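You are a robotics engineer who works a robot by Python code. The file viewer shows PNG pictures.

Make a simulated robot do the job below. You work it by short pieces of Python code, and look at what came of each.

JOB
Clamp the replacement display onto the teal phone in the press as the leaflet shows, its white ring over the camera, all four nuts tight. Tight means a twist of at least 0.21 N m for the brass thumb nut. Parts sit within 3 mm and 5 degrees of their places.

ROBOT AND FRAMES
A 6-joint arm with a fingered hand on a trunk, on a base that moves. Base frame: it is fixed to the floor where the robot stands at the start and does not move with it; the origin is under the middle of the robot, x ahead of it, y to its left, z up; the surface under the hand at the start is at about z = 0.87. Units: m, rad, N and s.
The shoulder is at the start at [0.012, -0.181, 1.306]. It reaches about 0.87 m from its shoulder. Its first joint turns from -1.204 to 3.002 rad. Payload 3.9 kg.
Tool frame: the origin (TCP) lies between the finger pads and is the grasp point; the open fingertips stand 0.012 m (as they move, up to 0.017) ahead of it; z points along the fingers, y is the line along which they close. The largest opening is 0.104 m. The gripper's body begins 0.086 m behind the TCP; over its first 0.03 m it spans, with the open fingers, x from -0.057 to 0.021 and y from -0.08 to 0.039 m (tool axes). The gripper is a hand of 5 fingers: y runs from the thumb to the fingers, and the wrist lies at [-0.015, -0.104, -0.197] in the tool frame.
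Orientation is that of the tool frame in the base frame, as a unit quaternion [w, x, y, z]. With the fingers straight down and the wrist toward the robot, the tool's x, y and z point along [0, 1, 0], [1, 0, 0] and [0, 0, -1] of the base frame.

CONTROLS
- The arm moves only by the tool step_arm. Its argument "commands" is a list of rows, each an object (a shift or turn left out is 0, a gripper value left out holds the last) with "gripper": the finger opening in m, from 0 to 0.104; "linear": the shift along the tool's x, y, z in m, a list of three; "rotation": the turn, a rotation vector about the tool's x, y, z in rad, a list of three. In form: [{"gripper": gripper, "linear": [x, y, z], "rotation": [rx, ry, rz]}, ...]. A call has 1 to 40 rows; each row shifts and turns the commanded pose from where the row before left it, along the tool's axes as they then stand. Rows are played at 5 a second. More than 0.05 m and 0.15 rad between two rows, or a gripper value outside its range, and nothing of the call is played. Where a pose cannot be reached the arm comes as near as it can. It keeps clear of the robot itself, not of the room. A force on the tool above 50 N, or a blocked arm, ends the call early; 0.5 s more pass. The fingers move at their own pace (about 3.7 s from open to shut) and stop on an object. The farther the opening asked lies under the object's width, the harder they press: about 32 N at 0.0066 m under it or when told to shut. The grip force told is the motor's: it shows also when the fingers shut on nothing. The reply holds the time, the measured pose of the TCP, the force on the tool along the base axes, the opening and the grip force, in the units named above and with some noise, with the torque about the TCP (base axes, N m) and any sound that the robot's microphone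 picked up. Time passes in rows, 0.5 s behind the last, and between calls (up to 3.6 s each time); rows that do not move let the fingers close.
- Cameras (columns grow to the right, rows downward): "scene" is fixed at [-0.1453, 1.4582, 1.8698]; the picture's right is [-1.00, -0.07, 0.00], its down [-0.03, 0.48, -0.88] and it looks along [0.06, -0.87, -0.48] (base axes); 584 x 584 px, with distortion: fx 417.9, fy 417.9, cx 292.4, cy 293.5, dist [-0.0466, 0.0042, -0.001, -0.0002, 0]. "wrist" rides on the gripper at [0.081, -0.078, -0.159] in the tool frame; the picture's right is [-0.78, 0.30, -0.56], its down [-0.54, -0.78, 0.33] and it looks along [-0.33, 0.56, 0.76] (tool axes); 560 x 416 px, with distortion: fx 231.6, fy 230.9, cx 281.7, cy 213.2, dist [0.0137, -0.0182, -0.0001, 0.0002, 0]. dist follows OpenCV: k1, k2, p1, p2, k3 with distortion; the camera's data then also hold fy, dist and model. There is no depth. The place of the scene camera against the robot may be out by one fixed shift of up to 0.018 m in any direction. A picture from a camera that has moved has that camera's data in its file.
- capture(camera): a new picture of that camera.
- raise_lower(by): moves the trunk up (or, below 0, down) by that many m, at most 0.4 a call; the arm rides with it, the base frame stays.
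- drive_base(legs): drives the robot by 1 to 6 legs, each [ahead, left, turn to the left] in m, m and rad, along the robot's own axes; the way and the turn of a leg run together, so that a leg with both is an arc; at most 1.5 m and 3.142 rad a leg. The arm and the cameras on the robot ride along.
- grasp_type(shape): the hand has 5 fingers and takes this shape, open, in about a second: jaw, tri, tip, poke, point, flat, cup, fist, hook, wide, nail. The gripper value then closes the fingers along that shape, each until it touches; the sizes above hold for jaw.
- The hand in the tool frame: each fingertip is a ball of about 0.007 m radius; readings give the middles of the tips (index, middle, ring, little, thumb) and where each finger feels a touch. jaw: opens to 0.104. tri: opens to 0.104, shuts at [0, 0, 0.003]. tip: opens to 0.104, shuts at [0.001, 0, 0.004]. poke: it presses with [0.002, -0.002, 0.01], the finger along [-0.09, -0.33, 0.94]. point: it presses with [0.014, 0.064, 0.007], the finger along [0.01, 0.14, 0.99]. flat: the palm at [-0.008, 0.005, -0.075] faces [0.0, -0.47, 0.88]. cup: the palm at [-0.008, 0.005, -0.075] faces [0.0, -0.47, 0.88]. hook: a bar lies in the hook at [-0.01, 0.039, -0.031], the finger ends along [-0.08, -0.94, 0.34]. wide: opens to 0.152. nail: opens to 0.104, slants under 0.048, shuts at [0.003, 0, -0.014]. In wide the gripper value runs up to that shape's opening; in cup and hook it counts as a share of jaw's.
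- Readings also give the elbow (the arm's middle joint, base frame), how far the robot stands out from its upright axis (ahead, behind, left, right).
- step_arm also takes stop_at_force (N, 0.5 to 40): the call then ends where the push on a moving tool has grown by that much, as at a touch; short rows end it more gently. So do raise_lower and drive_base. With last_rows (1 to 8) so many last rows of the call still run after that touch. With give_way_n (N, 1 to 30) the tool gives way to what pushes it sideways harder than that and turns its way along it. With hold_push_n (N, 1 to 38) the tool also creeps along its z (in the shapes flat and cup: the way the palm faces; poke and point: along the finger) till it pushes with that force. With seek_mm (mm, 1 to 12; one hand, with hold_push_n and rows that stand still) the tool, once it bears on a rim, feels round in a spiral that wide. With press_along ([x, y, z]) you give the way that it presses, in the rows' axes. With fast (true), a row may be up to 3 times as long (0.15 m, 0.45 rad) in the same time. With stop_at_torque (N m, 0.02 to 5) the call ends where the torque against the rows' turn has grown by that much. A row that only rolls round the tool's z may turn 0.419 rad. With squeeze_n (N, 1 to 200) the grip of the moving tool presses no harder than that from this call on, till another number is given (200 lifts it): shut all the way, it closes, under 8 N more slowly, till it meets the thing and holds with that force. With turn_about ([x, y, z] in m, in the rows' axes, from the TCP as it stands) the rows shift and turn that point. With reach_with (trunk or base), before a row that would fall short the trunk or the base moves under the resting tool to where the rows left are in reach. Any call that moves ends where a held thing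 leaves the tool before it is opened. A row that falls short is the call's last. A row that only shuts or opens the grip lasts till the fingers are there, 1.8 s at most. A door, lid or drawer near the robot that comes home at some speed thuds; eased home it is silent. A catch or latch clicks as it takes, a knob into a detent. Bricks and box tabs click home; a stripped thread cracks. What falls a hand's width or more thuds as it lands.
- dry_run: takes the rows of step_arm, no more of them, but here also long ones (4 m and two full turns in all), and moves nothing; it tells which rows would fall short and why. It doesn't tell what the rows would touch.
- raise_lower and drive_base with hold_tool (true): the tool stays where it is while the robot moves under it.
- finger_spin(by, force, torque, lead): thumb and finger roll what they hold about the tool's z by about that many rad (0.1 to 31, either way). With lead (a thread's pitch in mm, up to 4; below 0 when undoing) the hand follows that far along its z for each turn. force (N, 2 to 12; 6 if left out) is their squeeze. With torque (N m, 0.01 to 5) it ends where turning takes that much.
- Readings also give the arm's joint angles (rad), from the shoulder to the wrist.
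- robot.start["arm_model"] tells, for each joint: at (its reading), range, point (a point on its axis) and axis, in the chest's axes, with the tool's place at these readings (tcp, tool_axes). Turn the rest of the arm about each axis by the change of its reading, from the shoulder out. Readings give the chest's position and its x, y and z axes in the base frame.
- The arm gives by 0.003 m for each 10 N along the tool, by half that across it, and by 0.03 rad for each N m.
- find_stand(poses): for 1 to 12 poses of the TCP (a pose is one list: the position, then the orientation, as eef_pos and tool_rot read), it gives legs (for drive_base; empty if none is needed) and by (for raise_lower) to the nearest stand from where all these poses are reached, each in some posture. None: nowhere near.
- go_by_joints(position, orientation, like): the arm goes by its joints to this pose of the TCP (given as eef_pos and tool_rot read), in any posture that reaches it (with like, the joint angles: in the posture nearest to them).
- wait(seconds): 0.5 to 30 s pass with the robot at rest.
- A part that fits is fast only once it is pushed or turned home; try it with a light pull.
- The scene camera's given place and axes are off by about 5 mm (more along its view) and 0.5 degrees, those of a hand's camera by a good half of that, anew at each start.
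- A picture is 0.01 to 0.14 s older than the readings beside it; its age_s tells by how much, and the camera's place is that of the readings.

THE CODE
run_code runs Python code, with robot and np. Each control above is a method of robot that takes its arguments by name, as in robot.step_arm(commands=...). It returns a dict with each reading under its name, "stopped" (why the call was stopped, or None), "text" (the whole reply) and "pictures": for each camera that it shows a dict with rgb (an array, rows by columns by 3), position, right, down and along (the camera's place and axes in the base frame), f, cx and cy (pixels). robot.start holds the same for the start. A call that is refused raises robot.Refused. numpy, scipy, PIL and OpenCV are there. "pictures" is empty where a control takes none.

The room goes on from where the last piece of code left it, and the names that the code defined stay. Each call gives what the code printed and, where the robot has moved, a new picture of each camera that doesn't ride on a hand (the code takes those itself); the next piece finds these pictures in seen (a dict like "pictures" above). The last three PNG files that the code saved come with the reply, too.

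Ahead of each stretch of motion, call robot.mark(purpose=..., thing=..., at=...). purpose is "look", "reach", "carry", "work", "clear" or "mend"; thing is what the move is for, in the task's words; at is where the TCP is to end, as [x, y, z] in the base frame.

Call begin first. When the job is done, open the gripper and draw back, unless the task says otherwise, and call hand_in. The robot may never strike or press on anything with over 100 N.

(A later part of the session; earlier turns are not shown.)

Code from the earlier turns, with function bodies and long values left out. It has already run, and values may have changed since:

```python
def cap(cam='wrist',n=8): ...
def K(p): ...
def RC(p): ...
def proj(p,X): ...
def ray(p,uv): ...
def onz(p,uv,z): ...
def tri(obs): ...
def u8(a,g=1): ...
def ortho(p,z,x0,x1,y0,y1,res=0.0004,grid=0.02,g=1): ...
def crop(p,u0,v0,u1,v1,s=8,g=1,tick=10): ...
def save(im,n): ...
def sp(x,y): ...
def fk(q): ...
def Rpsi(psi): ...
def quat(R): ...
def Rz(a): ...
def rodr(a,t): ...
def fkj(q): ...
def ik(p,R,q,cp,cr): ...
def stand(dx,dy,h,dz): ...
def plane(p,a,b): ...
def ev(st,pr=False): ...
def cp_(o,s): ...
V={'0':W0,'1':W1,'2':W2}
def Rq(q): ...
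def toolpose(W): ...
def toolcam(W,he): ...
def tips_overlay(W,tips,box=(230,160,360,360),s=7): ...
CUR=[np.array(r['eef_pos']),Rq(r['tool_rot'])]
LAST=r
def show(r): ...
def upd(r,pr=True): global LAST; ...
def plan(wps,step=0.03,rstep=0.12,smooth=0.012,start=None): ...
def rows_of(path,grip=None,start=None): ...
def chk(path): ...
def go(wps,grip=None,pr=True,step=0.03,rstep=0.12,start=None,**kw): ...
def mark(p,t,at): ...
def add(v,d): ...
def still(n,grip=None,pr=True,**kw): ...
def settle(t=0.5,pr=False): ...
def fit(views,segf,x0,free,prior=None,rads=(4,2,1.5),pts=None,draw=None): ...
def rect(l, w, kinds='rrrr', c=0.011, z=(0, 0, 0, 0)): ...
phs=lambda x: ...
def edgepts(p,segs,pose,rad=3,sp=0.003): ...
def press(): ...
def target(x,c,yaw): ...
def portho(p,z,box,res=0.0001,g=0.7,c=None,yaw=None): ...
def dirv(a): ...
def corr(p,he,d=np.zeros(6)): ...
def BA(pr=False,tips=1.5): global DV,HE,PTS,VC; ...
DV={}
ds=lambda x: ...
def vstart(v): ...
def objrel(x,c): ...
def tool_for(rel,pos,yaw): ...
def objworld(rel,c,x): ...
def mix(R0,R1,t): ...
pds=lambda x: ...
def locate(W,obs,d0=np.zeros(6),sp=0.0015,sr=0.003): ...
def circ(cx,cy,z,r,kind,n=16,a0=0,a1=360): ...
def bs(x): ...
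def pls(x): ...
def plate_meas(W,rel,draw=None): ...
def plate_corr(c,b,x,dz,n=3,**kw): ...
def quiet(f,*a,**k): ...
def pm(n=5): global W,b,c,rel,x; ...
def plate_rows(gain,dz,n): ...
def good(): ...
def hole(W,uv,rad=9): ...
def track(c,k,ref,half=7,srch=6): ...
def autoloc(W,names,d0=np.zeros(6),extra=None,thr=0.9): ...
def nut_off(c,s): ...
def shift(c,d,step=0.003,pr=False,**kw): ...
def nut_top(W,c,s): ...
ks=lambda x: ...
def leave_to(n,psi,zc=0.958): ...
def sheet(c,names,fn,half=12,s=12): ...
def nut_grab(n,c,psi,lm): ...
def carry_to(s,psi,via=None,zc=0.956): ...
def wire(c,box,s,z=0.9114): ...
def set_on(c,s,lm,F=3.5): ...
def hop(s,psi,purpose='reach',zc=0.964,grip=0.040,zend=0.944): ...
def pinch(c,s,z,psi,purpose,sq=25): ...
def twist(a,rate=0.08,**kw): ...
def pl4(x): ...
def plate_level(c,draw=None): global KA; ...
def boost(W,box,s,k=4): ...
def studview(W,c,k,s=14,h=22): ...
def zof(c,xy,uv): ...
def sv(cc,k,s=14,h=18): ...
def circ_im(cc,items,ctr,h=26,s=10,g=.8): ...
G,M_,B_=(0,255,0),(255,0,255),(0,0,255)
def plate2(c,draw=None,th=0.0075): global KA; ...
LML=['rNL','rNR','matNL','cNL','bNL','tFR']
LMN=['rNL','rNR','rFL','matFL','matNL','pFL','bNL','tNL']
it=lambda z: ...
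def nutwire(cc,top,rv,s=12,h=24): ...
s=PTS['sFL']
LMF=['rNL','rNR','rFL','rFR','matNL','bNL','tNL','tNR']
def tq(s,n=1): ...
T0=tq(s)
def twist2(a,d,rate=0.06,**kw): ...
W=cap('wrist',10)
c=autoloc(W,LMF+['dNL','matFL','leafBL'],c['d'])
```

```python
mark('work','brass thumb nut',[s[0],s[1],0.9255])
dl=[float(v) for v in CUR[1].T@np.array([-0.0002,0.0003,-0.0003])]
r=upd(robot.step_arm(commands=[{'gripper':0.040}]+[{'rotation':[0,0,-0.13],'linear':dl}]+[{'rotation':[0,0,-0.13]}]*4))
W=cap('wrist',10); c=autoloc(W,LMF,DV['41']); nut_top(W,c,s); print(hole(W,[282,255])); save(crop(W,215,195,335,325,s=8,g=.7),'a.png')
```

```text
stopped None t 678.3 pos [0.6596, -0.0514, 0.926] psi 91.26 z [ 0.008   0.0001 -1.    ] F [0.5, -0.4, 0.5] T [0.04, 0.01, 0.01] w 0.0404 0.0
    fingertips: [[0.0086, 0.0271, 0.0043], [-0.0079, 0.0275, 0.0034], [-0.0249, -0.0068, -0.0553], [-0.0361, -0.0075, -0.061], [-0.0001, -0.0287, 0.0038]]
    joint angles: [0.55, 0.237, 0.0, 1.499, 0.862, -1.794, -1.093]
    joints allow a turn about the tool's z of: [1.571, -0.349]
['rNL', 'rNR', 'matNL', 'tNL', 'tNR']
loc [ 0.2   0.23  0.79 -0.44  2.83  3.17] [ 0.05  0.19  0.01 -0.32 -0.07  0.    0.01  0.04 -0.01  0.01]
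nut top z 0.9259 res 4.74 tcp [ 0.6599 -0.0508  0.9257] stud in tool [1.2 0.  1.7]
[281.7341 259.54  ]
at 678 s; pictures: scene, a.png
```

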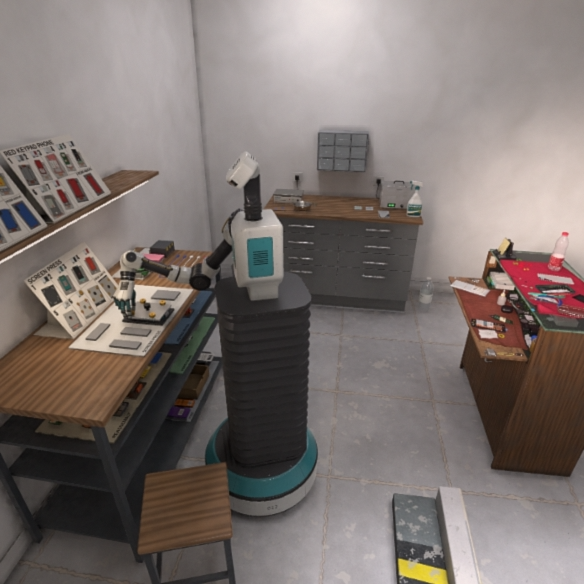

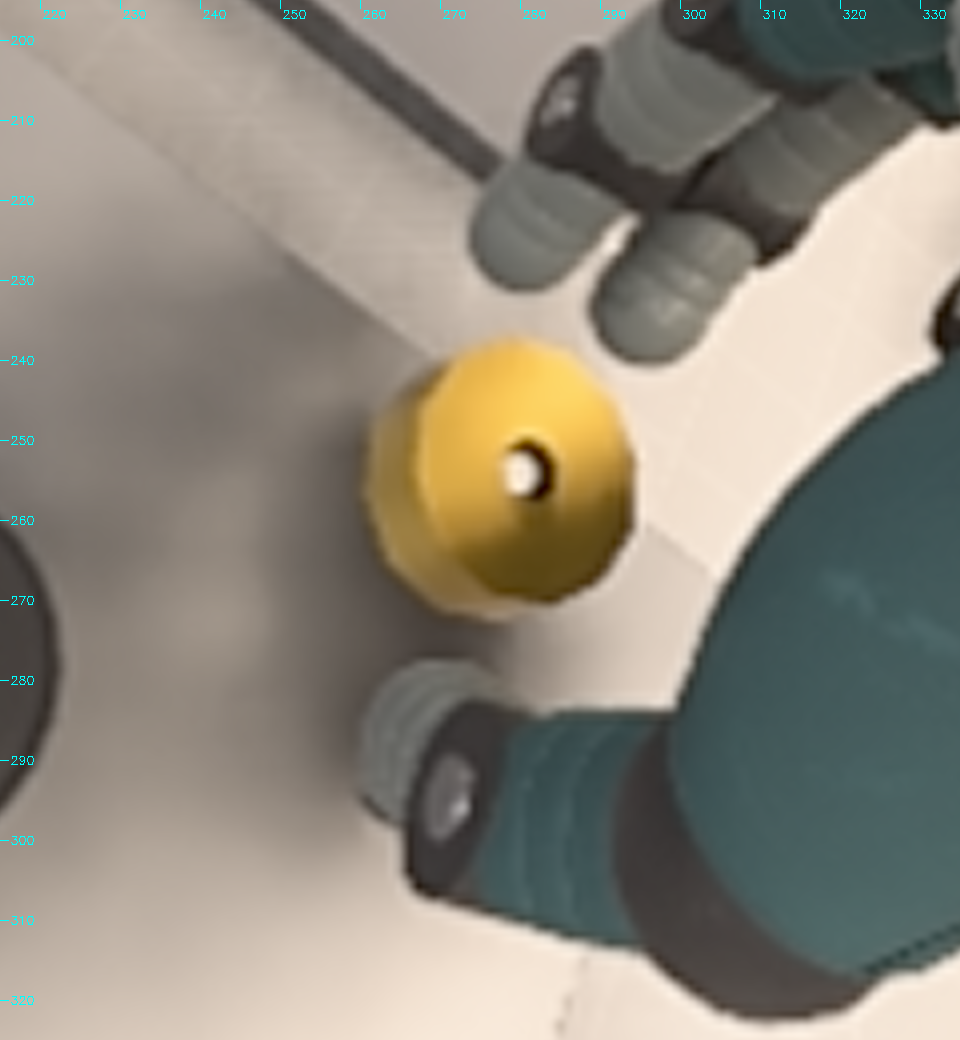

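```python
def stroke(s,goal=0.29,step=0.12,nmax=7,lim=0.0045,servo=0.0):
    p0=CUR[0].copy(); ims=[cap('wrist',1)]; out=[]; d=np.zeros(3)
    for i in range(nmax):
        dl=[float(v) for v in CUR[1].T@(-servo*d*[1,1,0])/2]
        r=upd(robot.step_arm(commands=[{'rotation':[0,0,step/2],'linear':dl}]*2),False); R=CUR[1]; F=np.array(r['wrist_force']); d=CUR[0]-p0
        T=r['ft_torque'][2]+d[0]*F[1]-d[1]*F[0]; out.append(T); ims.append(cap('wrist',1))
        print('t',r['time_s'],'psi %.1f T %.2f'%(np.degrees(np.arctan2(R[1,1],R[0,1])),T),'Ftool',np.round(R.T@F,1),'dtool',np.round(R.T@d*1000,1),'tipx',[r['fingertips'][k][0] for k in (0,1,4)],r['gripper_force'],r['stopped'],[l for l in r['text'].split('\n') if 'sound' in l or 'heard' in l])
        if r['stopped'] or T>=goal or np.linalg.norm(d)>lim: break
    ims=[crop(w,250,225,310,285,s=6,g=.7,tick=0) for w in ims]
    while len(ims)%4: ims.append(np.zeros_like(ims[0]))
    save(np.vstack([np.hstack(ims[i:i+4]) for i in range(0,len(ims),4)]),'a.png'); return out
r=upd(robot.step_arm(commands=[{'gripper':0.012},{}],squeeze_n=25))
Ts=stroke(s)
```

```text
stopped None t 679.8 pos [0.6598, -0.0511, 0.9262] psi 91.03 z [ 0.01    0.0021 -0.9999] F [0.4, 0.2, -0.1] T [0.05, 0.0, -0.05] w 0.015 15.8
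    mean force: [0.41, -0.03, 0.21]
    fingertips: [[0.0097, 0.0166, 0.0045], [-0.0089, 0.0129, 0.0034], [-0.0254, -0.0078, -0.0621], [-0.0359, -0.0087, -0.0681], [-0.0011, -0.0183, 0.0036]]
    touch: [[0.008, 0.0117, 0.005], [-0.0065, 0.0088, 0.0029], -, -, [0.0008, -0.013, 0.0033]]
    joint angles: [0.548, 0.237, 0.0, 1.501, 0.864, -1.792, -1.089]
    joints allow a turn about the tool's z of: [1.571, -0.349]
t 680.8 psi 84.3 T 0.02 Ftool [-0.1 -1.6 -0.4] dtool [ 0.1 -0.   0.2] tipx [0.01, -0.0079, -0.0024] 16.6 None []
t 681.9 psi 77.9 T 0.13 Ftool [ 0.1 -1.5 -0.4] dtool [ 0.6 -0.1  0.2] tipx [0.0095, -0.0091, -0.0047] 16.7 None []
t 682.8 psi 70.9 T 0.19 Ftool [-0.7  0.1 -0.4] dtool [-0.4 -0.2  0.4] tipx [0.009, -0.0091, -0.0045] 19.3 None []
t 683.8 psi 64.2 T 0.27 Ftool [-4.9 -0.5 -0.4] dtool [-2.5 -1.   0. ] tipx [0.0094, -0.0086, -0.0045] 16.5 None []
t 684.7 psi 57.3 T 0.32 Ftool [-6.   0.2  0.1] dtool [-1.4 -1.6  0.6] tipx [0.0083, -0.0097, -0.0045] 19.7 None []
at 685 s; pictures: scene, a.png
```

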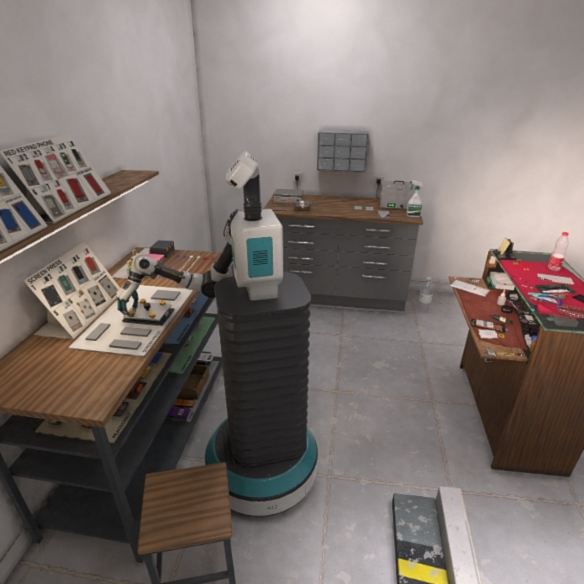

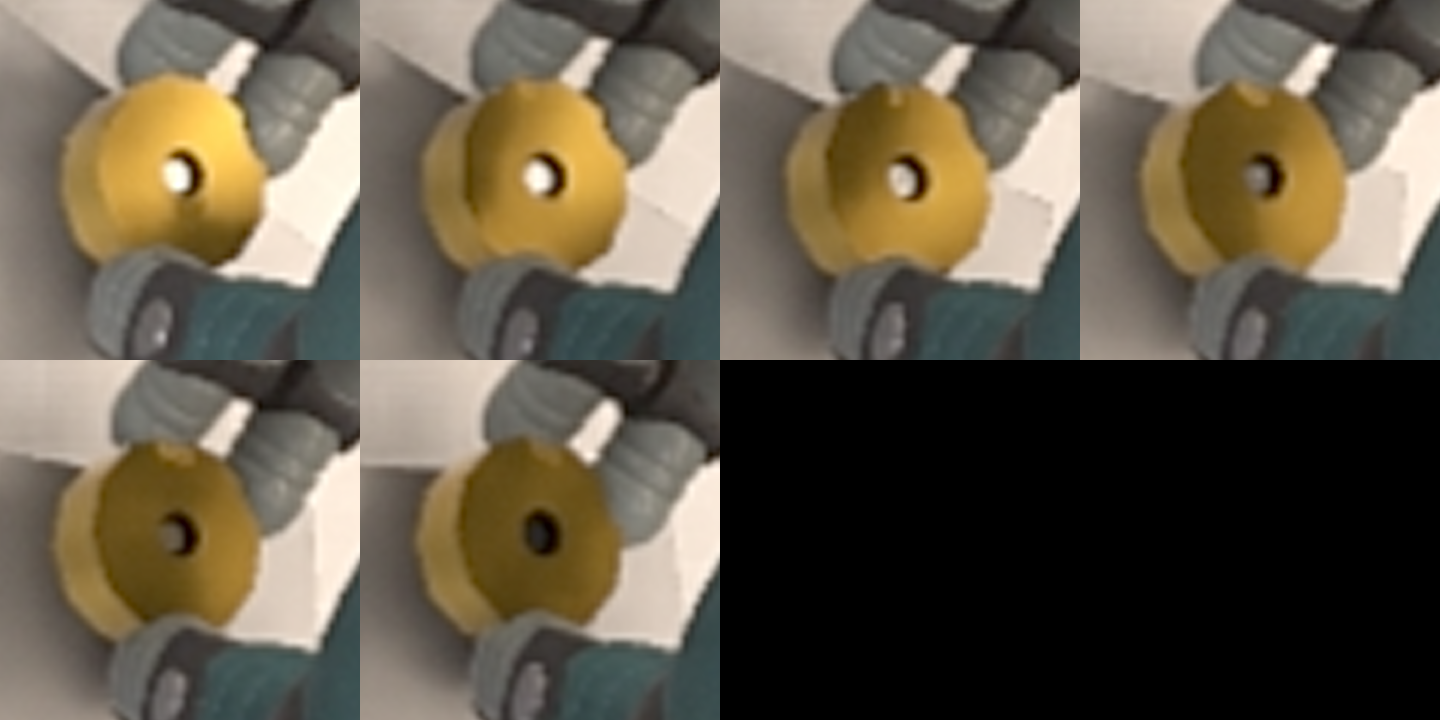

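```python
V['42']=c; 
mark('clear','brass thumb nut',CUR[0]+[0,0,0.02])
still(1,grip=0.040,pr=False)
s=PTS['sFR']; r=hop(s+[0.002,0.001,0],90,grip=0.040,zc=0.954)
LMR2=['rNL','rNR','rFL','rFR','matNL','bNL','tNL','tNR','pFL','matFL']
W=cap('wrist',12); c=autoloc(W,LMR2,DV['37']); plate2(c,'c.png'); nut_top(W,c,s); PTS['tFL'][2]=0.927
sheet(c,LMR2+['tFL','tFR'],'b.png')
```

```text
stopped None t 689.7 pos [0.6472, -0.1554, 0.9432] psi 88.51 z [ 0.0059 -0.0041 -1.    ] F [-0.7, -0.6, -0.1] T [-0.01, 0.01, 0.01] w 0.042 0.0
    fingertips: [[0.0092, 0.0269, 0.0042], [-0.0095, 0.0268, 0.004], [-0.0249, -0.0076, -0.0549], [-0.0372, -0.0078, -0.0616], [0.0001, -0.0293, 0.0028]]
    joint angles: [0.436, 0.553, 0.0, 1.609, 1.168, -1.742, -1.031]
    joints allow a turn about the tool's z of: [3.142, -0.349]
    err mm [-4.6985  3.0004 -0.8   ] rot mrad [ -3.9998  -5.9996 -25.9984]
['rNL', 'rFL', 'matNL', 'pFL']
loc [ 1.55 -0.11  0.12  2.13 -1.77  2.48] [-0.19  0.15  0.37 -0.01 -0.04 -0.07 -0.01 -0.05]
fit [ 0.606  -0.1005  0.911 ] deg [ 0.0281  0.0676 -4.383 ] [] sd [0.05 0.07 0.12 1.63 2.04 0.78] med 0.103 [159]
{'NL': 0.9111, 'NR': 0.9111, 'FR': 0.9109, 'FL': 0.911}
nut top z 0.9276 res 0.02 tcp [ 0.6476 -0.1548  0.9429] stud in tool [-2.6 -4.1 18.5]
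at 690 s; pictures: scene, c.png, b.png
```

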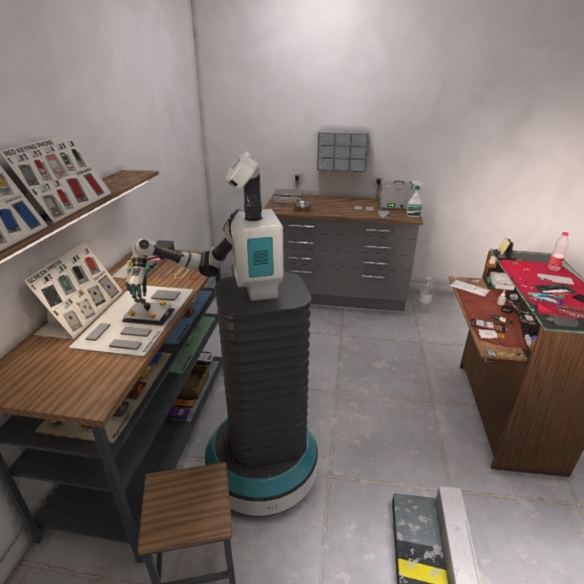

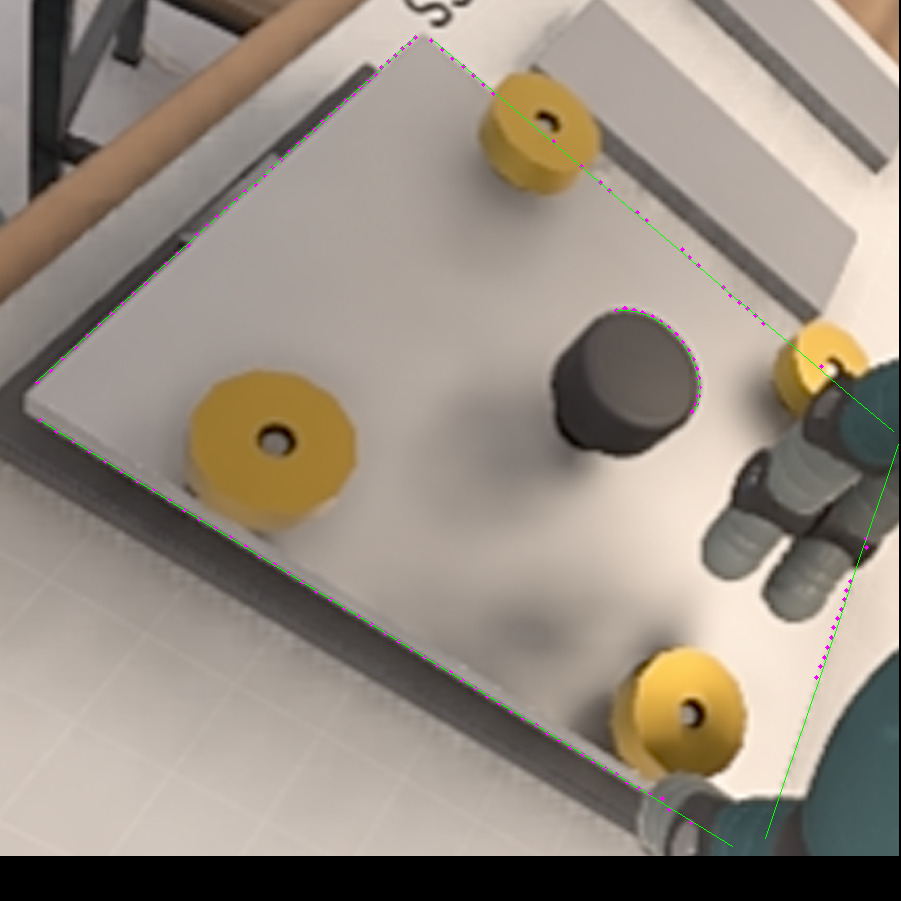

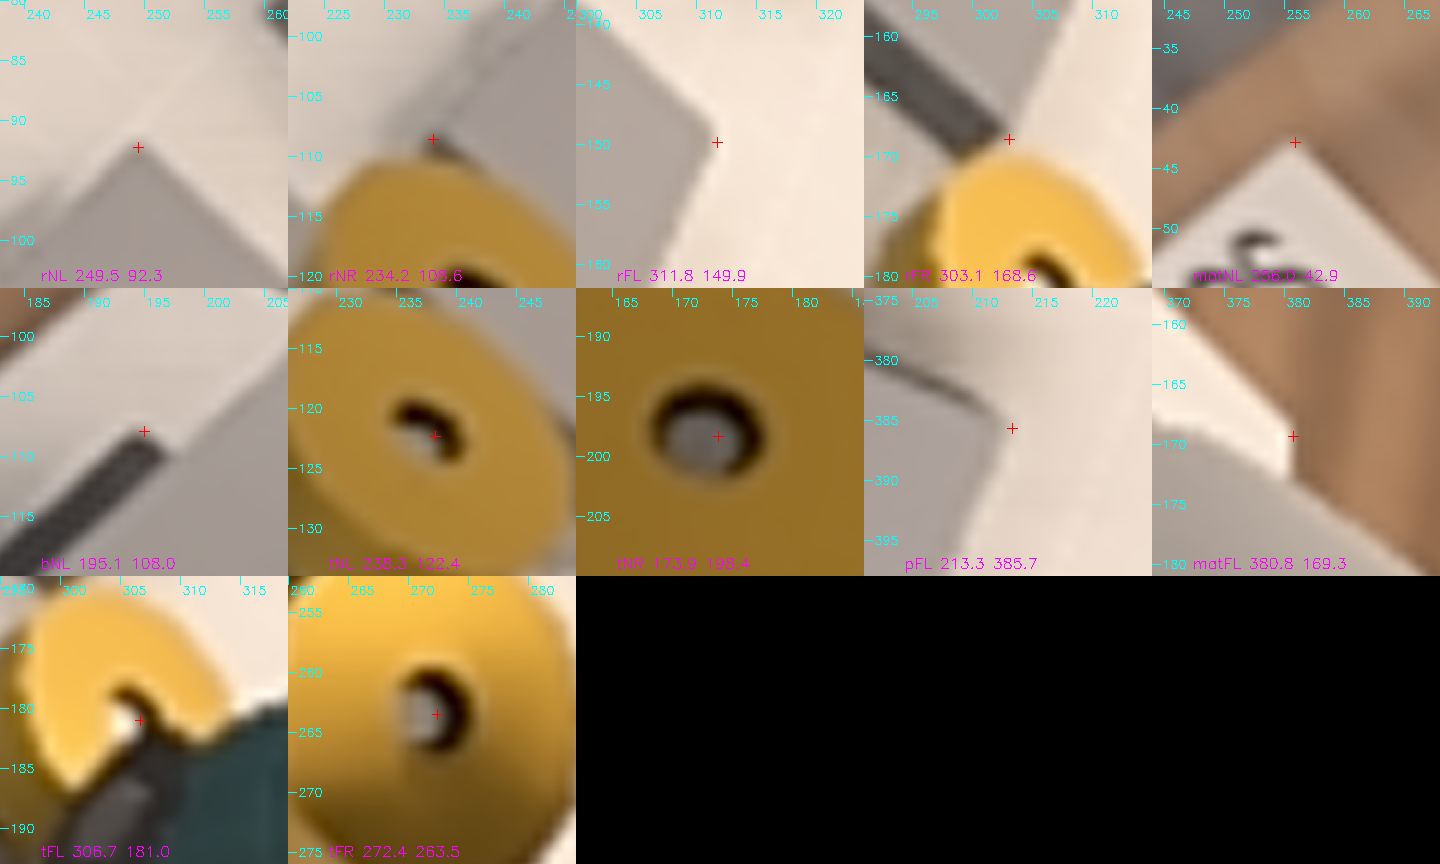

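```python
V.pop('42',None)
obs={'rNL':[249.3,92.1],'rFL':[311.6,149.3],'matNL':[255.7,42.6],'bNL':[194.6,108.0],'tNL':[237.6,122.1],'tNR':[172.9,197.9],'tFL':[306.2,180.6],'tFR':[272.2,263.3],'pFL':[212.8,385.4]}
obs={k:np.array(v) for k,v in obs.items()}; c=locate(W,obs,np.zeros(6)); print(c['tp'])
LMR2=['rNL','rFL','matNL','bNL','tNL','tNR','pFL']
V['43']=W; DV['43']=c['d']; VC['43']=c; add('43',{k:proj(c,PTS[k])[0] for k in LMR2})
def tri_down(c,s,psi,lm):
    R1=Rpsi(psi); t=np.r_[s[:2],0.9256]-R1@[0.001,0,0]
    mark('reach','brass thumb nut',t)
    r=go([((*(t[:2]*0.8+c['tp'][:2]*0.2),0.939),R1,0.005),(t,R1,0.005)],start=[c['tp'],c['tR']],grip=0.036,stop_at_force=4,pr=False); assert not r['stopped'],r['text']
    W=cap('wrist',8); c=autoloc(W,lm,c['d']); X=c['tR'].T@(np.r_[s[:2],0.9256]-c['tp'])-[0.001,0,0]; print('err',X*1000,'hole px',proj(c,np.r_[s[:2],0.927])); assert np.abs(X).max()<0.003
    save(circ_im(c,[(0.927,0.0032,M_)],np.r_[s[:2],0.927],h=22,s=12),'b.png')
    dl=[float(v) if abs(v)>0.0005 else 0. for v in X]
    mark('work','brass thumb nut',t)
    r=upd(robot.step_arm(commands=[{'linear':dl},{'gripper':0.012},{}][0 if any(dl) else 1:],squeeze_n=25)); return c
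c=tri_down(c,s,90,LMR2)
Ts=stroke(s,nmax=8)
```

```text
loc [ 2.22 -0.13  0.1   1.03  1.58  2.07] [-0.13 -0.06  0.09  0.23 -0.02  0.03 -0.05 -0.18  0.03 -0.03  0.12  0.18  0.16 -0.02 -0.31 -0.12  0.06  0.02]
[ 0.6483 -0.1548  0.9428]
['rNL', 'rFL', 'matNL', 'bNL', 'tNL', 'tNR', 'pFL']
loc [ 2.03  1.09 -0.33  2.73 -0.72  2.15] [-0.17 -0.15  0.14 -0.18 -0.17 -0.    0.16  0.32  0.15 -0.    0.02 -0.03 -0.15  0.  ]
err [ 0.6291  0.5253 -0.1841] hole px [[281.3003 252.8243]]
stopped None t 693.5 pos [0.6506, -0.1599, 0.9256] psi 89.66 z [ 0.004  -0.01   -0.9999] F [0.1, -1.0, 0.1] T [0.02, 0.03, 0.0] w 0.0186 21.3
    mean force: [0.42, -0.68, 0.28]
    fingertips: [[0.0093, 0.0159, 0.0037], [-0.0092, 0.0142, 0.0032], [-0.0256, -0.0068, -0.0632], [-0.0362, -0.0084, -0.0678], [-0.0012, -0.0182, 0.0033]]
    touch: [[0.0075, 0.0113, 0.0045], [-0.0075, 0.0094, 0.0032], -, -, [-0.0003, -0.0139, 0.0024]]
    joint angles: [0.443, 0.532, 0.0, 1.548, 1.14, -1.738, -1.1]
    joints allow a turn about the tool's z of: [3.142, -0.349]
t 694.5 psi 83.1 T 0.02 Ftool [-1.9 -0.8  0. ] dtool [ 0.2 -0.  -0.1] tipx [0.0093, -0.0092, -0.0025] 22.0 None []
t 695.3 psi 76.2 T 0.04 Ftool [-2.1  1.   0.3] dtool [-0.3 -0.4 -0.3] tipx [0.0093, -0.0092, 0.0002] 21.2 None []
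t 696.2 psi 69.3 T -0.01 Ftool [-3.8 -1.6  0.2] dtool [-0.  -0.4 -0.2] tipx [0.0093, -0.0092, -0.0014] 20.2 None []
t 696.8 psi 62.6 T 0.04 Ftool [-3.3  0.4  0. ] dtool [ 0.7 -0.8 -1.1] tipx [0.0088, -0.0089, -0.0002] 20.7 None []
t 697.6 psi 55.3 T 0.01 Ftool [-2.4 -0.3  0.5] dtool [ 0.4 -0.9 -1.1] tipx [0.0088, -0.0089, -0.0002] 20.0 None []
t 698.3 psi 48.5 T 0.03 Ftool [-3.  -1.6 -0.6] dtool [ 0.2 -1.1 -1. ] tipx [0.0088, -0.0089, -0.0002] 20.2 None []
t 699.0 psi 41.9 T 0.04 Ftool [-3.9  0.7 -0.4] dtool [ 0.1 -1.5 -1. ] tipx [0.0088, -0.0089, -0.0002] 20.1 None []
t 699.7 psi 35.0 T 0.01 Ftool [-3.1 -0.1  0.1] dtool [ 0.2 -1.1 -1.1] tipx [0.0088, -0.0089, -0.0002] 21.0 None []
at 700 s; pictures: scene, b.png, a.png
```

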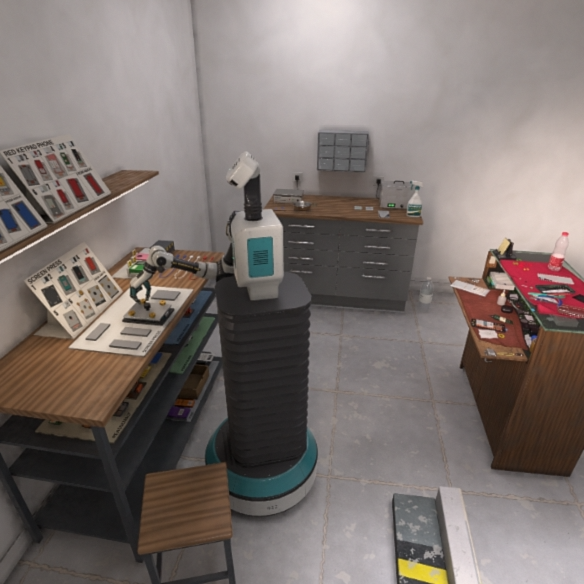

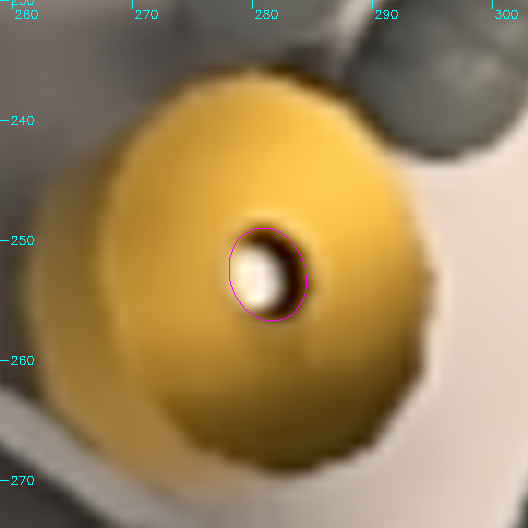

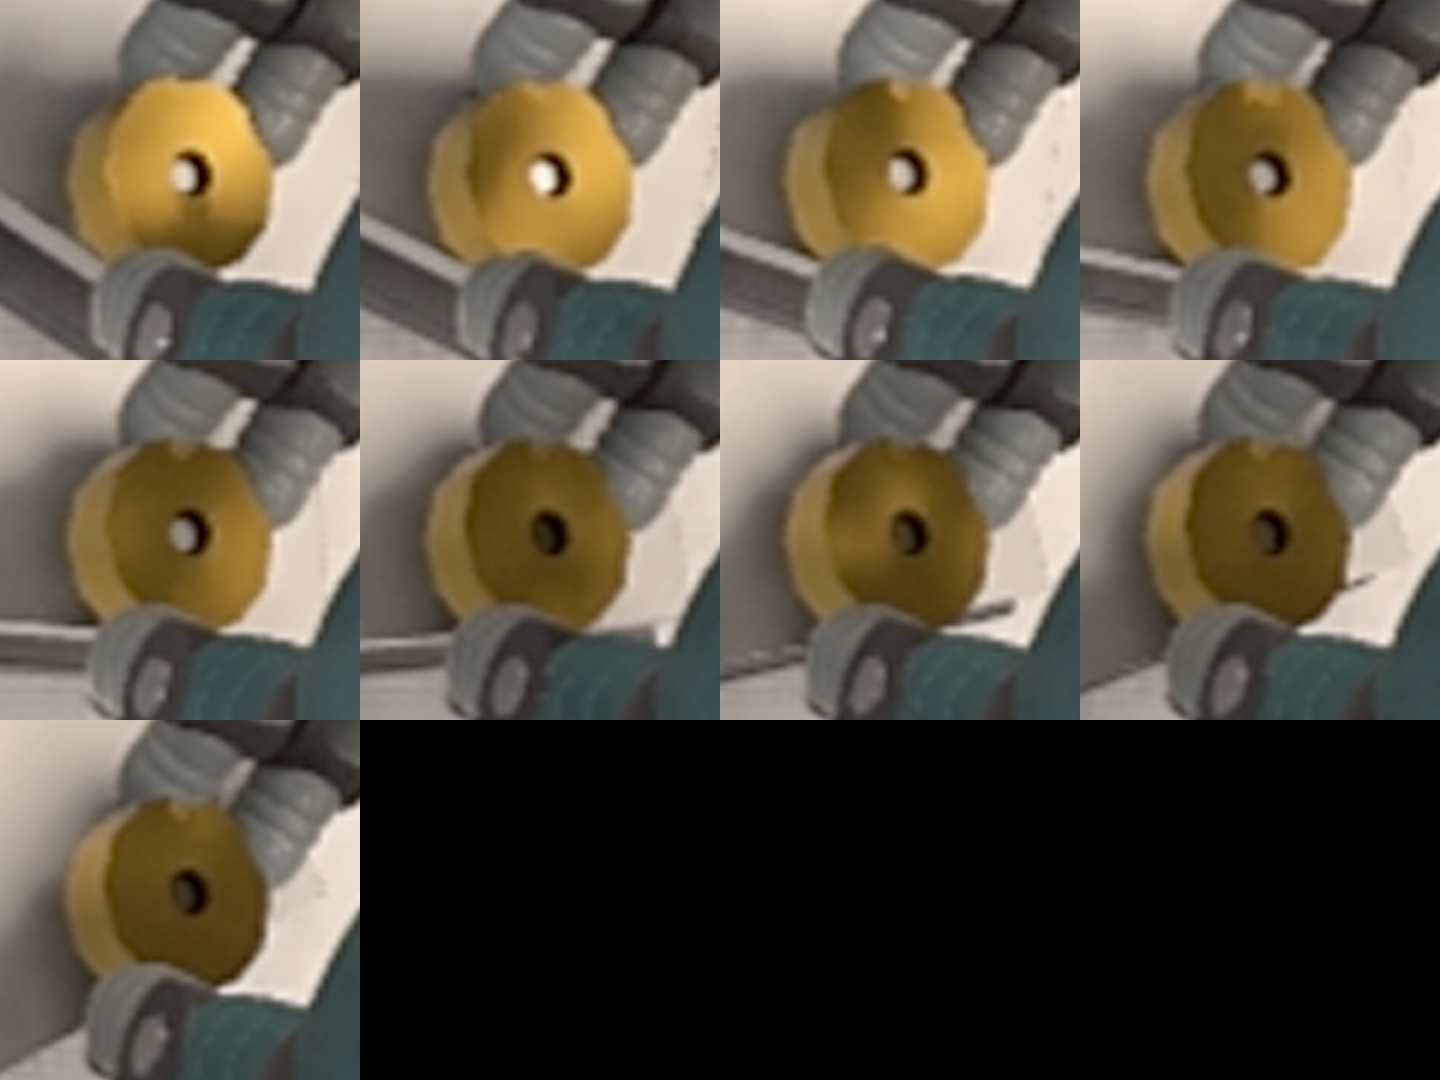

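```python
def psi_(): return np.degrees(np.arctan2(CUR[1][1,1],CUR[1][0,1]))
def regrip(psi,s,lm,d0):
    a=np.radians(psi-psi_()); n=int(np.ceil(a/0.2))
    r=upd(robot.step_arm(commands=[{'gripper':0.036}]+[{'rotation':[0,0,-a/n]}]*n),False); assert not r['stopped'],r['text']
    c=autoloc(cap('wrist',8),lm,d0); X=c['tR'].T@(np.r_[s[:2],0.9256]-c['tp'])-[0.001,0,0]; print('err',X*1000); assert np.abs(X).max()<0.003
    dl=[float(v) if abs(v)>0.0006 else 0. for v in X]
    r=upd(robot.step_arm(commands=[{'linear':dl,'gripper':0.012},{}],squeeze_n=25),False); print('grip',r['gripper_force'],r['ft_torque'],r['wrist_force']); return c
c=regrip(98,s,LMR2,c['d'])
r=twist(1.2,0.1,stop_at_torque=0.12); T=tq(s)
```

```text
['rNL', 'rFL', 'matNL', 'tNL', 'tNR', 'pFL']
loc [1.39 0.84 0.21 1.29 0.58 2.71] [-0.11  0.02  0.06  0.08 -0.11 -0.04  0.16 -0.05  0.    0.02 -0.04 -0.02]
err [-1.2832 -0.1263  0.934 ]
grip 24.9 [0.03, 0.03, -0.04] [-0.5, -2.7, 0.5]
psi 68.7 T [0.03, -0.04, 0.09] F [1.1, -3.8, 0.0] [0.6502, -0.1596, 0.9262] [[0.0075, 0.0105, 0.0043], [-0.007, 0.009, 0.0026], None, None, [-0.0023, -0.0122, 0.002]] stopped in row 6: the torque grew by the amount asked; the commanded pose is now the measured one []
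Tz [0.13] F [ 1.47 -2.05  0.21] off [ 0.8 -0.9  2.8] tips [[0.0095, 0.015, 0.0043], [-0.0095, 0.0127, 0.0019]] [-0.0035, -0.0169, 0.0024] touch [[0.0085, 0.012, 0.0035], [-0.0083, 0.0087, 0.0039], None, None, [-0.0007, -0.0121, 0.0022]]
at 706 s; pictures: scene
```

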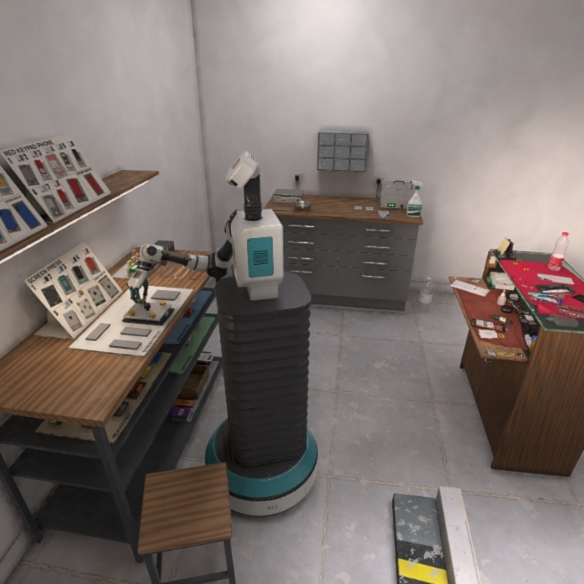

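```python
Ts=stroke(s,nmax=7,goal=0.295)
```

```text
t 706.7 psi 61.9 T 0.18 Ftool [-4.7 -2.4  0.6] dtool [-0.3 -0.2 -0.2] tipx [0.0074, -0.0089, -0.002] 20.2 None []
t 707.5 psi 55.1 T 0.18 Ftool [-5.8 -2.5 -0.8] dtool [-2.1  0.1  1.2] tipx [0.0095, -0.0089, -0.0007] 21.8 None []
t 708.3 psi 48.1 T 0.21 Ftool [-7.6 -2.  -0.2] dtool [-2.2 -1.5 -0.7] tipx [0.0095, -0.0094, -0.002] 18.1 None []
t 709.3 psi 41.2 T 0.27 Ftool [-9.  -3.1 -0.2] dtool [-2.4 -1.6 -0.7] tipx [0.008, -0.0094, -0.002] 19.3 None []
t 710.0 psi 34.3 T 0.34 Ftool [-8.3 -1.1  0.5] dtool [-2.3 -1.6  0.3] tipx [0.008, -0.0094, -0.002] 18.8 None []
at 710 s; pictures: scene, a.png
```

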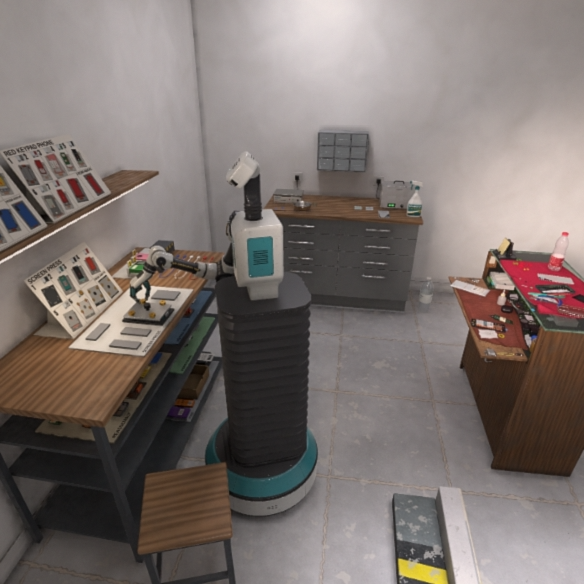

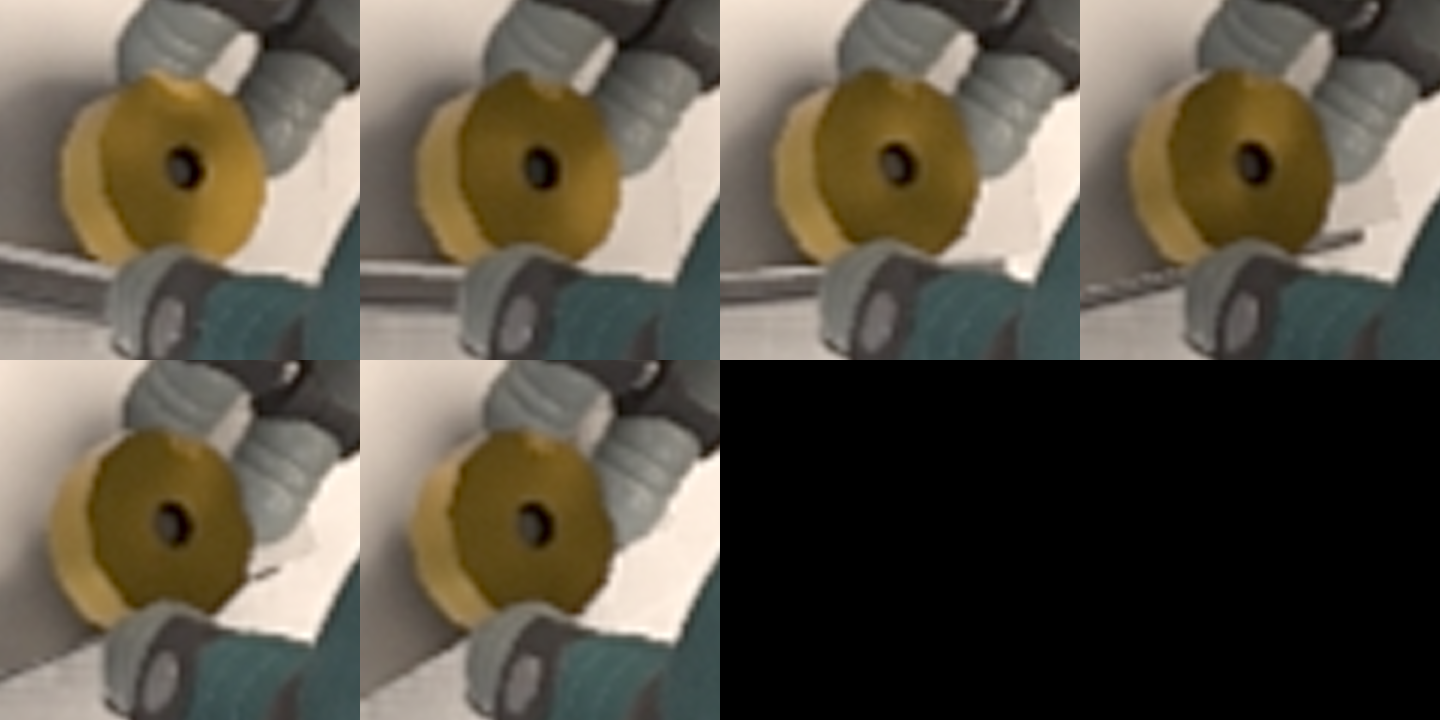

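```python
T=tq(s); assert T>0.255
mark('clear','brass thumb nut',CUR[0]+[0,0,0.02])
off=CUR[1]@[-0.004,-0.001,0]
still(1,grip=0.040,pr=False)
s=PTS['sNR']; r=hop(s+[0.0005,0.0005,0]+off,88,grip=0.040,zc=0.958)
W=cap('wrist',12); c=autoloc(W,LMN,DV['40']); plate2(c); nut_top(W,c,s)
sheet(c,LMN+['tNR','tFR'],'b.png')
```

```text
Tz [0.32] F [ 3.12 -8.13 -0.08] off [ 0.8 -3.7  2.5] tips [[0.008, 0.0152, 0.0049], [-0.0094, 0.0116, 0.0021]] [-0.002, -0.0166, 0.0018] touch [[0.007, 0.0133, 0.0043], [-0.0055, 0.0095, 0.0027], None, None, [-0.0003, -0.0124, 0.0021]]
stopped None t 716.6 pos [0.5565, -0.15, 0.943] psi 86.79 z [-0.0018  0.0061 -1.    ] F [-0.1, -0.7, 0.0] T [-0.06, -0.02, 0.04] w 0.0419 0.0
    fingertips: [[0.0092, 0.0271, 0.0039], [-0.0097, 0.0262, 0.0042], [-0.0253, -0.0072, -0.0547], [-0.036, -0.0078, -0.0614], [-0.0002, -0.0283, 0.0031]]
    joint angles: [0.093, 0.756, 0.0, 2.018, 1.326, -1.532, -0.796]
    joints allow a turn about the tool's z of: [1.745, -0.524]
    err mm [ 0.2921  5.2345 -1.    ] rot mrad [  6.0317   1.8943 -21.0787]
['rNL', 'rNR', 'matNL', 'bNL']
loc [0.8  0.57 0.13 1.8  0.04 0.59] [-0.06  0.06 -0.02 -0.18  0.09  0.02 -0.    0.09]
fit [ 0.6077 -0.1007  0.9106] deg [ 0.1812  0.3656 -4.4096] [] sd [0.11 0.14 0.22 3.33 3.35 1.11] med 0.088 [79]
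{'NL': 0.9111, 'NR': 0.9108, 'FR': 0.9102, 'FL': 0.9105}
nut top z 0.9267 res 0.13 tcp [ 0.5564 -0.1505  0.9431] stud in tool [ 1.6 -1.1 19. ]
at 717 s; pictures: scene, b.png
```

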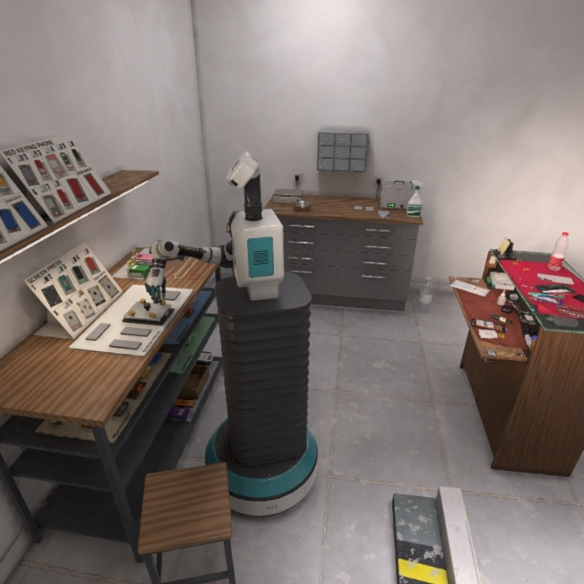

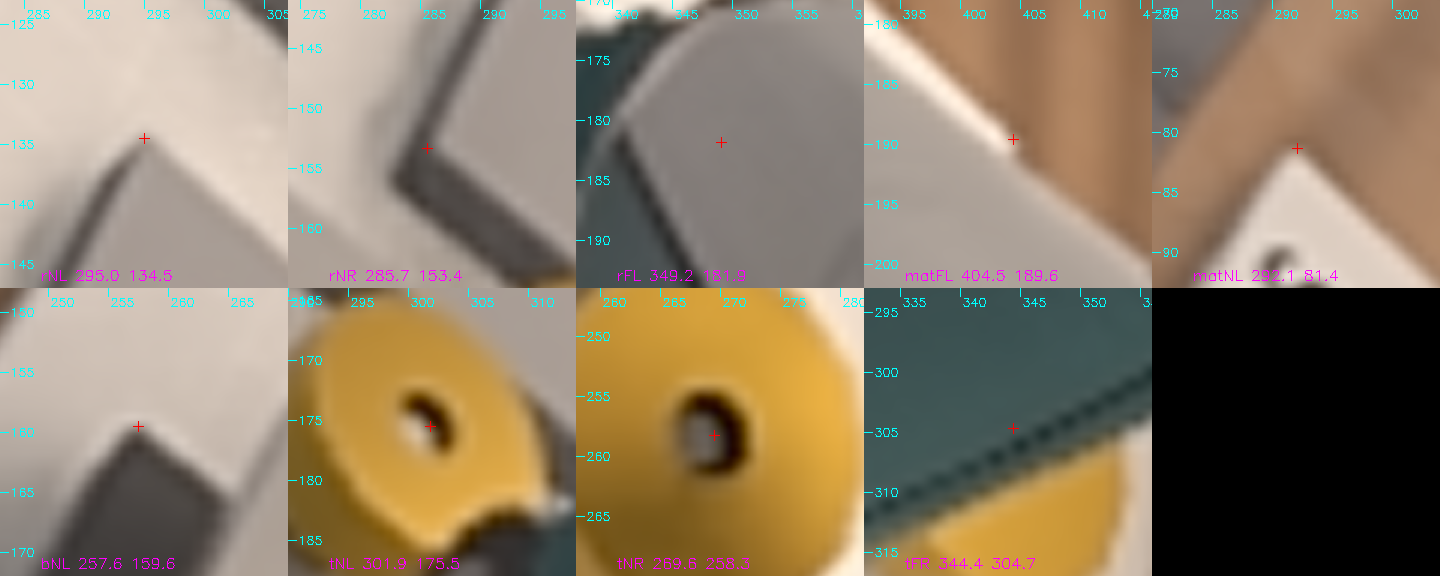

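```python
obs=dict(c['obs']); obs['tNL']=np.array([301.5,175.3]); obs['tNR']=np.array([269.3,258.1]); c=locate(W,obs,DV['40'])
LMN2=['rNL','rNR','matNL','bNL','tNL','tNR']
V['44']=W; DV['44']=c['d']; VC['44']=c; add('44',{k:proj(c,PTS[k])[0] for k in LMN2})
c=tri_down(c,s+Rpsi(88)@[0.0003,0,0],88,LMN2)
T0=LAST['ft_torque'][2]
r=twist(0.3,0.06,stop_at_torque=float(np.clip(0.22-T0,0.1,0.3)))
Ts=stroke(s,nmax=6,goal=0.29,step=0.1)
```

```text
loc [0.97 0.35 0.46 1.2  1.16 1.06] [-0.11  0.03 -0.09 -0.22  0.1   0.04 -0.09  0.04  0.2   0.15 -0.01 -0.04]
['rNL', 'rNR', 'matNL', 'bNL']
loc [ 1.7  -0.63  0.08 -0.13  0.35  2.85] [ 0.    0.13  0.2  -0.21 -0.11 -0.02 -0.08  0.11]
err [ 1.2046 -0.5856 -1.1389] hole px [[281.0017 253.4443]]
stopped None t 719.9 pos [0.5577, -0.1524, 0.9245] psi 87.94 z [ 0.0099 -0.0042 -0.9999] F [4.1, -1.9, -0.7] T [0.03, 0.01, -0.04] w 0.0145 19.7
    mean force: [1.98, -0.74, 0.34]
    fingertips: [[0.0112, 0.0183, 0.0054], [-0.01, 0.0113, 0.003], [-0.0253, -0.0065, -0.0618], [-0.0351, -0.0081, -0.0682], [-0.0024, -0.0159, 0.0032]]
    touch: [[0.0078, 0.0129, 0.0056], [-0.005, 0.0099, 0.0033], -, -, [-0.0003, -0.0128, 0.0032]]
    joint angles: [0.077, 0.716, 0.0, 1.991, 1.281, -1.538, -0.859]
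    joints allow a turn about the tool's z of: [1.745, -0.524]
psi 70.9 T [0.03, 0.0, 0.21] F [3.0, -1.6, -0.4] [0.5562, -0.1514, 0.9251] [[0.0069, 0.0117, 0.0032], [-0.0064, 0.0102, 0.0034], None, None, [-0.0017, -0.0129, 0.0016]] None []
t 722.3 psi 65.4 T 0.27 Ftool [-3.  -1.3  0.4] dtool [ 1.4 -1.1  1.5] tipx [0.0096, -0.0086, -0.0037] 15.8 None []
t 723.1 psi 59.9 T 0.32 Ftool [-2.9 -1.  -0.9] dtool [ 1.3 -1.6  1.5] tipx [0.0093, -0.0086, -0.0037] 15.6 None []
at 723 s; pictures: scene, b.png, a.png
```

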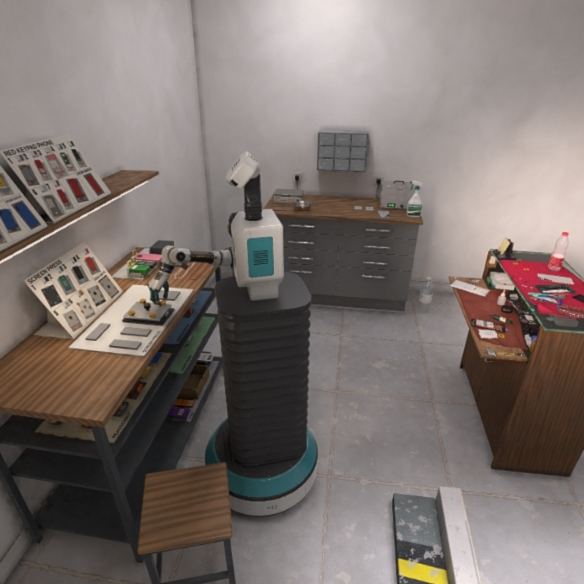

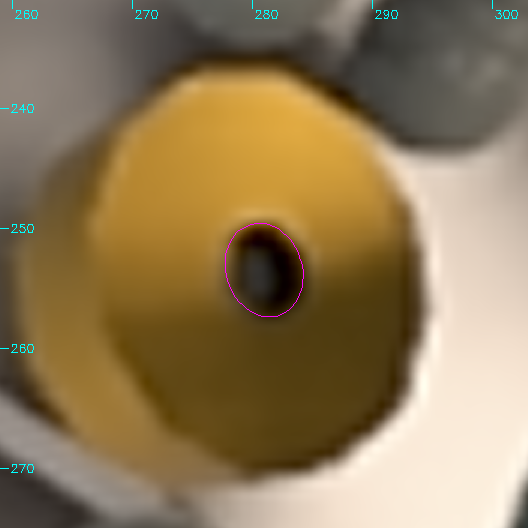

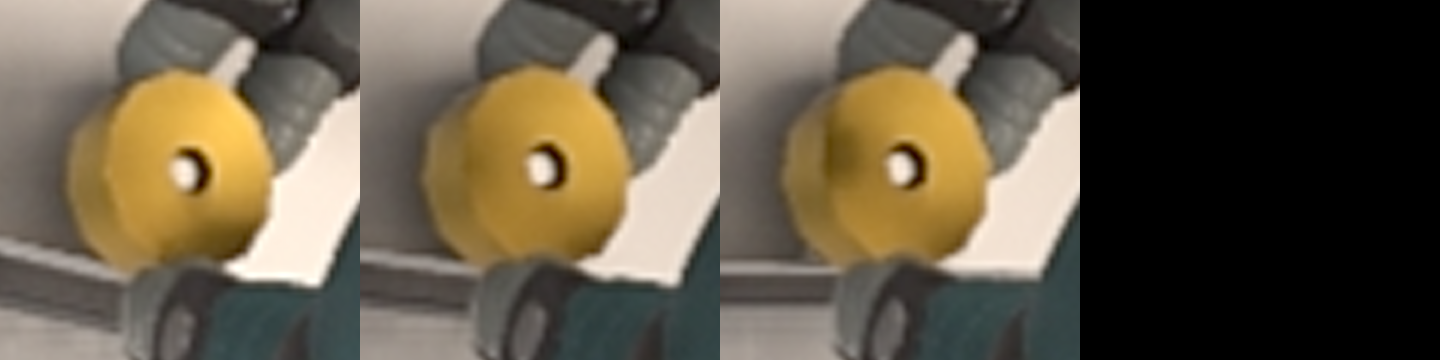

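```python
mark('clear','brass thumb nut',CUR[0]+[0,0,0.02])
still(1,grip=0.040,pr=False)
s=PTS['sNL']; r=hop(s+[0.002,0.0,0],86,grip=0.040,zc=0.954)
W=cap('wrist',12); c=autoloc(W,LML,DV['39']); plate2(c); nut_top(W,c,s)
sheet(c,LML+['tNL','tNR'],'b.png')
```

```text
stopped None t 726.7 pos [0.5659, -0.0431, 0.9457] psi 85.53 z [-0.0001 -0.002  -1.    ] F [0.3, -0.1, -0.7] T [0.02, -0.01, 0.01] w 0.0404 0.1
    fingertips: [[0.0089, 0.0264, 0.0035], [-0.008, 0.027, 0.0033], [-0.0255, -0.0071, -0.0556], [-0.0359, -0.0088, -0.0622], [0.0001, -0.0283, 0.003]]
    joint angles: [0.276, 0.234, 0.0, 1.988, 0.869, -1.848, -0.799]
    joints allow a turn about the tool's z of: [0.873, -0.349]
    err mm [1.2783 0.7428 1.7   ] rot mrad [-1.9993  0.0698 -8.2253]
['rNL', 'rNR', 'matNL', 'bNL']
loc [-0.83 -0.29  0.91 -1.34  0.39 -5.11] [-0.23 -0.08  0.22 -0.56  0.19  0.15 -0.15  0.3 ]
fit [ 0.6069 -0.1002  0.909 ] deg [ 0.0114  0.2379 -4.8852] [] sd [0.05 0.07 0.1  2.69 0.98 1.21] med 0.096 [114]
{'NL': 0.9092, 'NR': 0.9092, 'FR': 0.9088, 'FL': 0.9088}
nut top z 0.9255 res 0.6 tcp [ 0.5657 -0.0431  0.9445] stud in tool [ 2.6 -0.5 20.6]
at 727 s; pictures: scene, b.png
```

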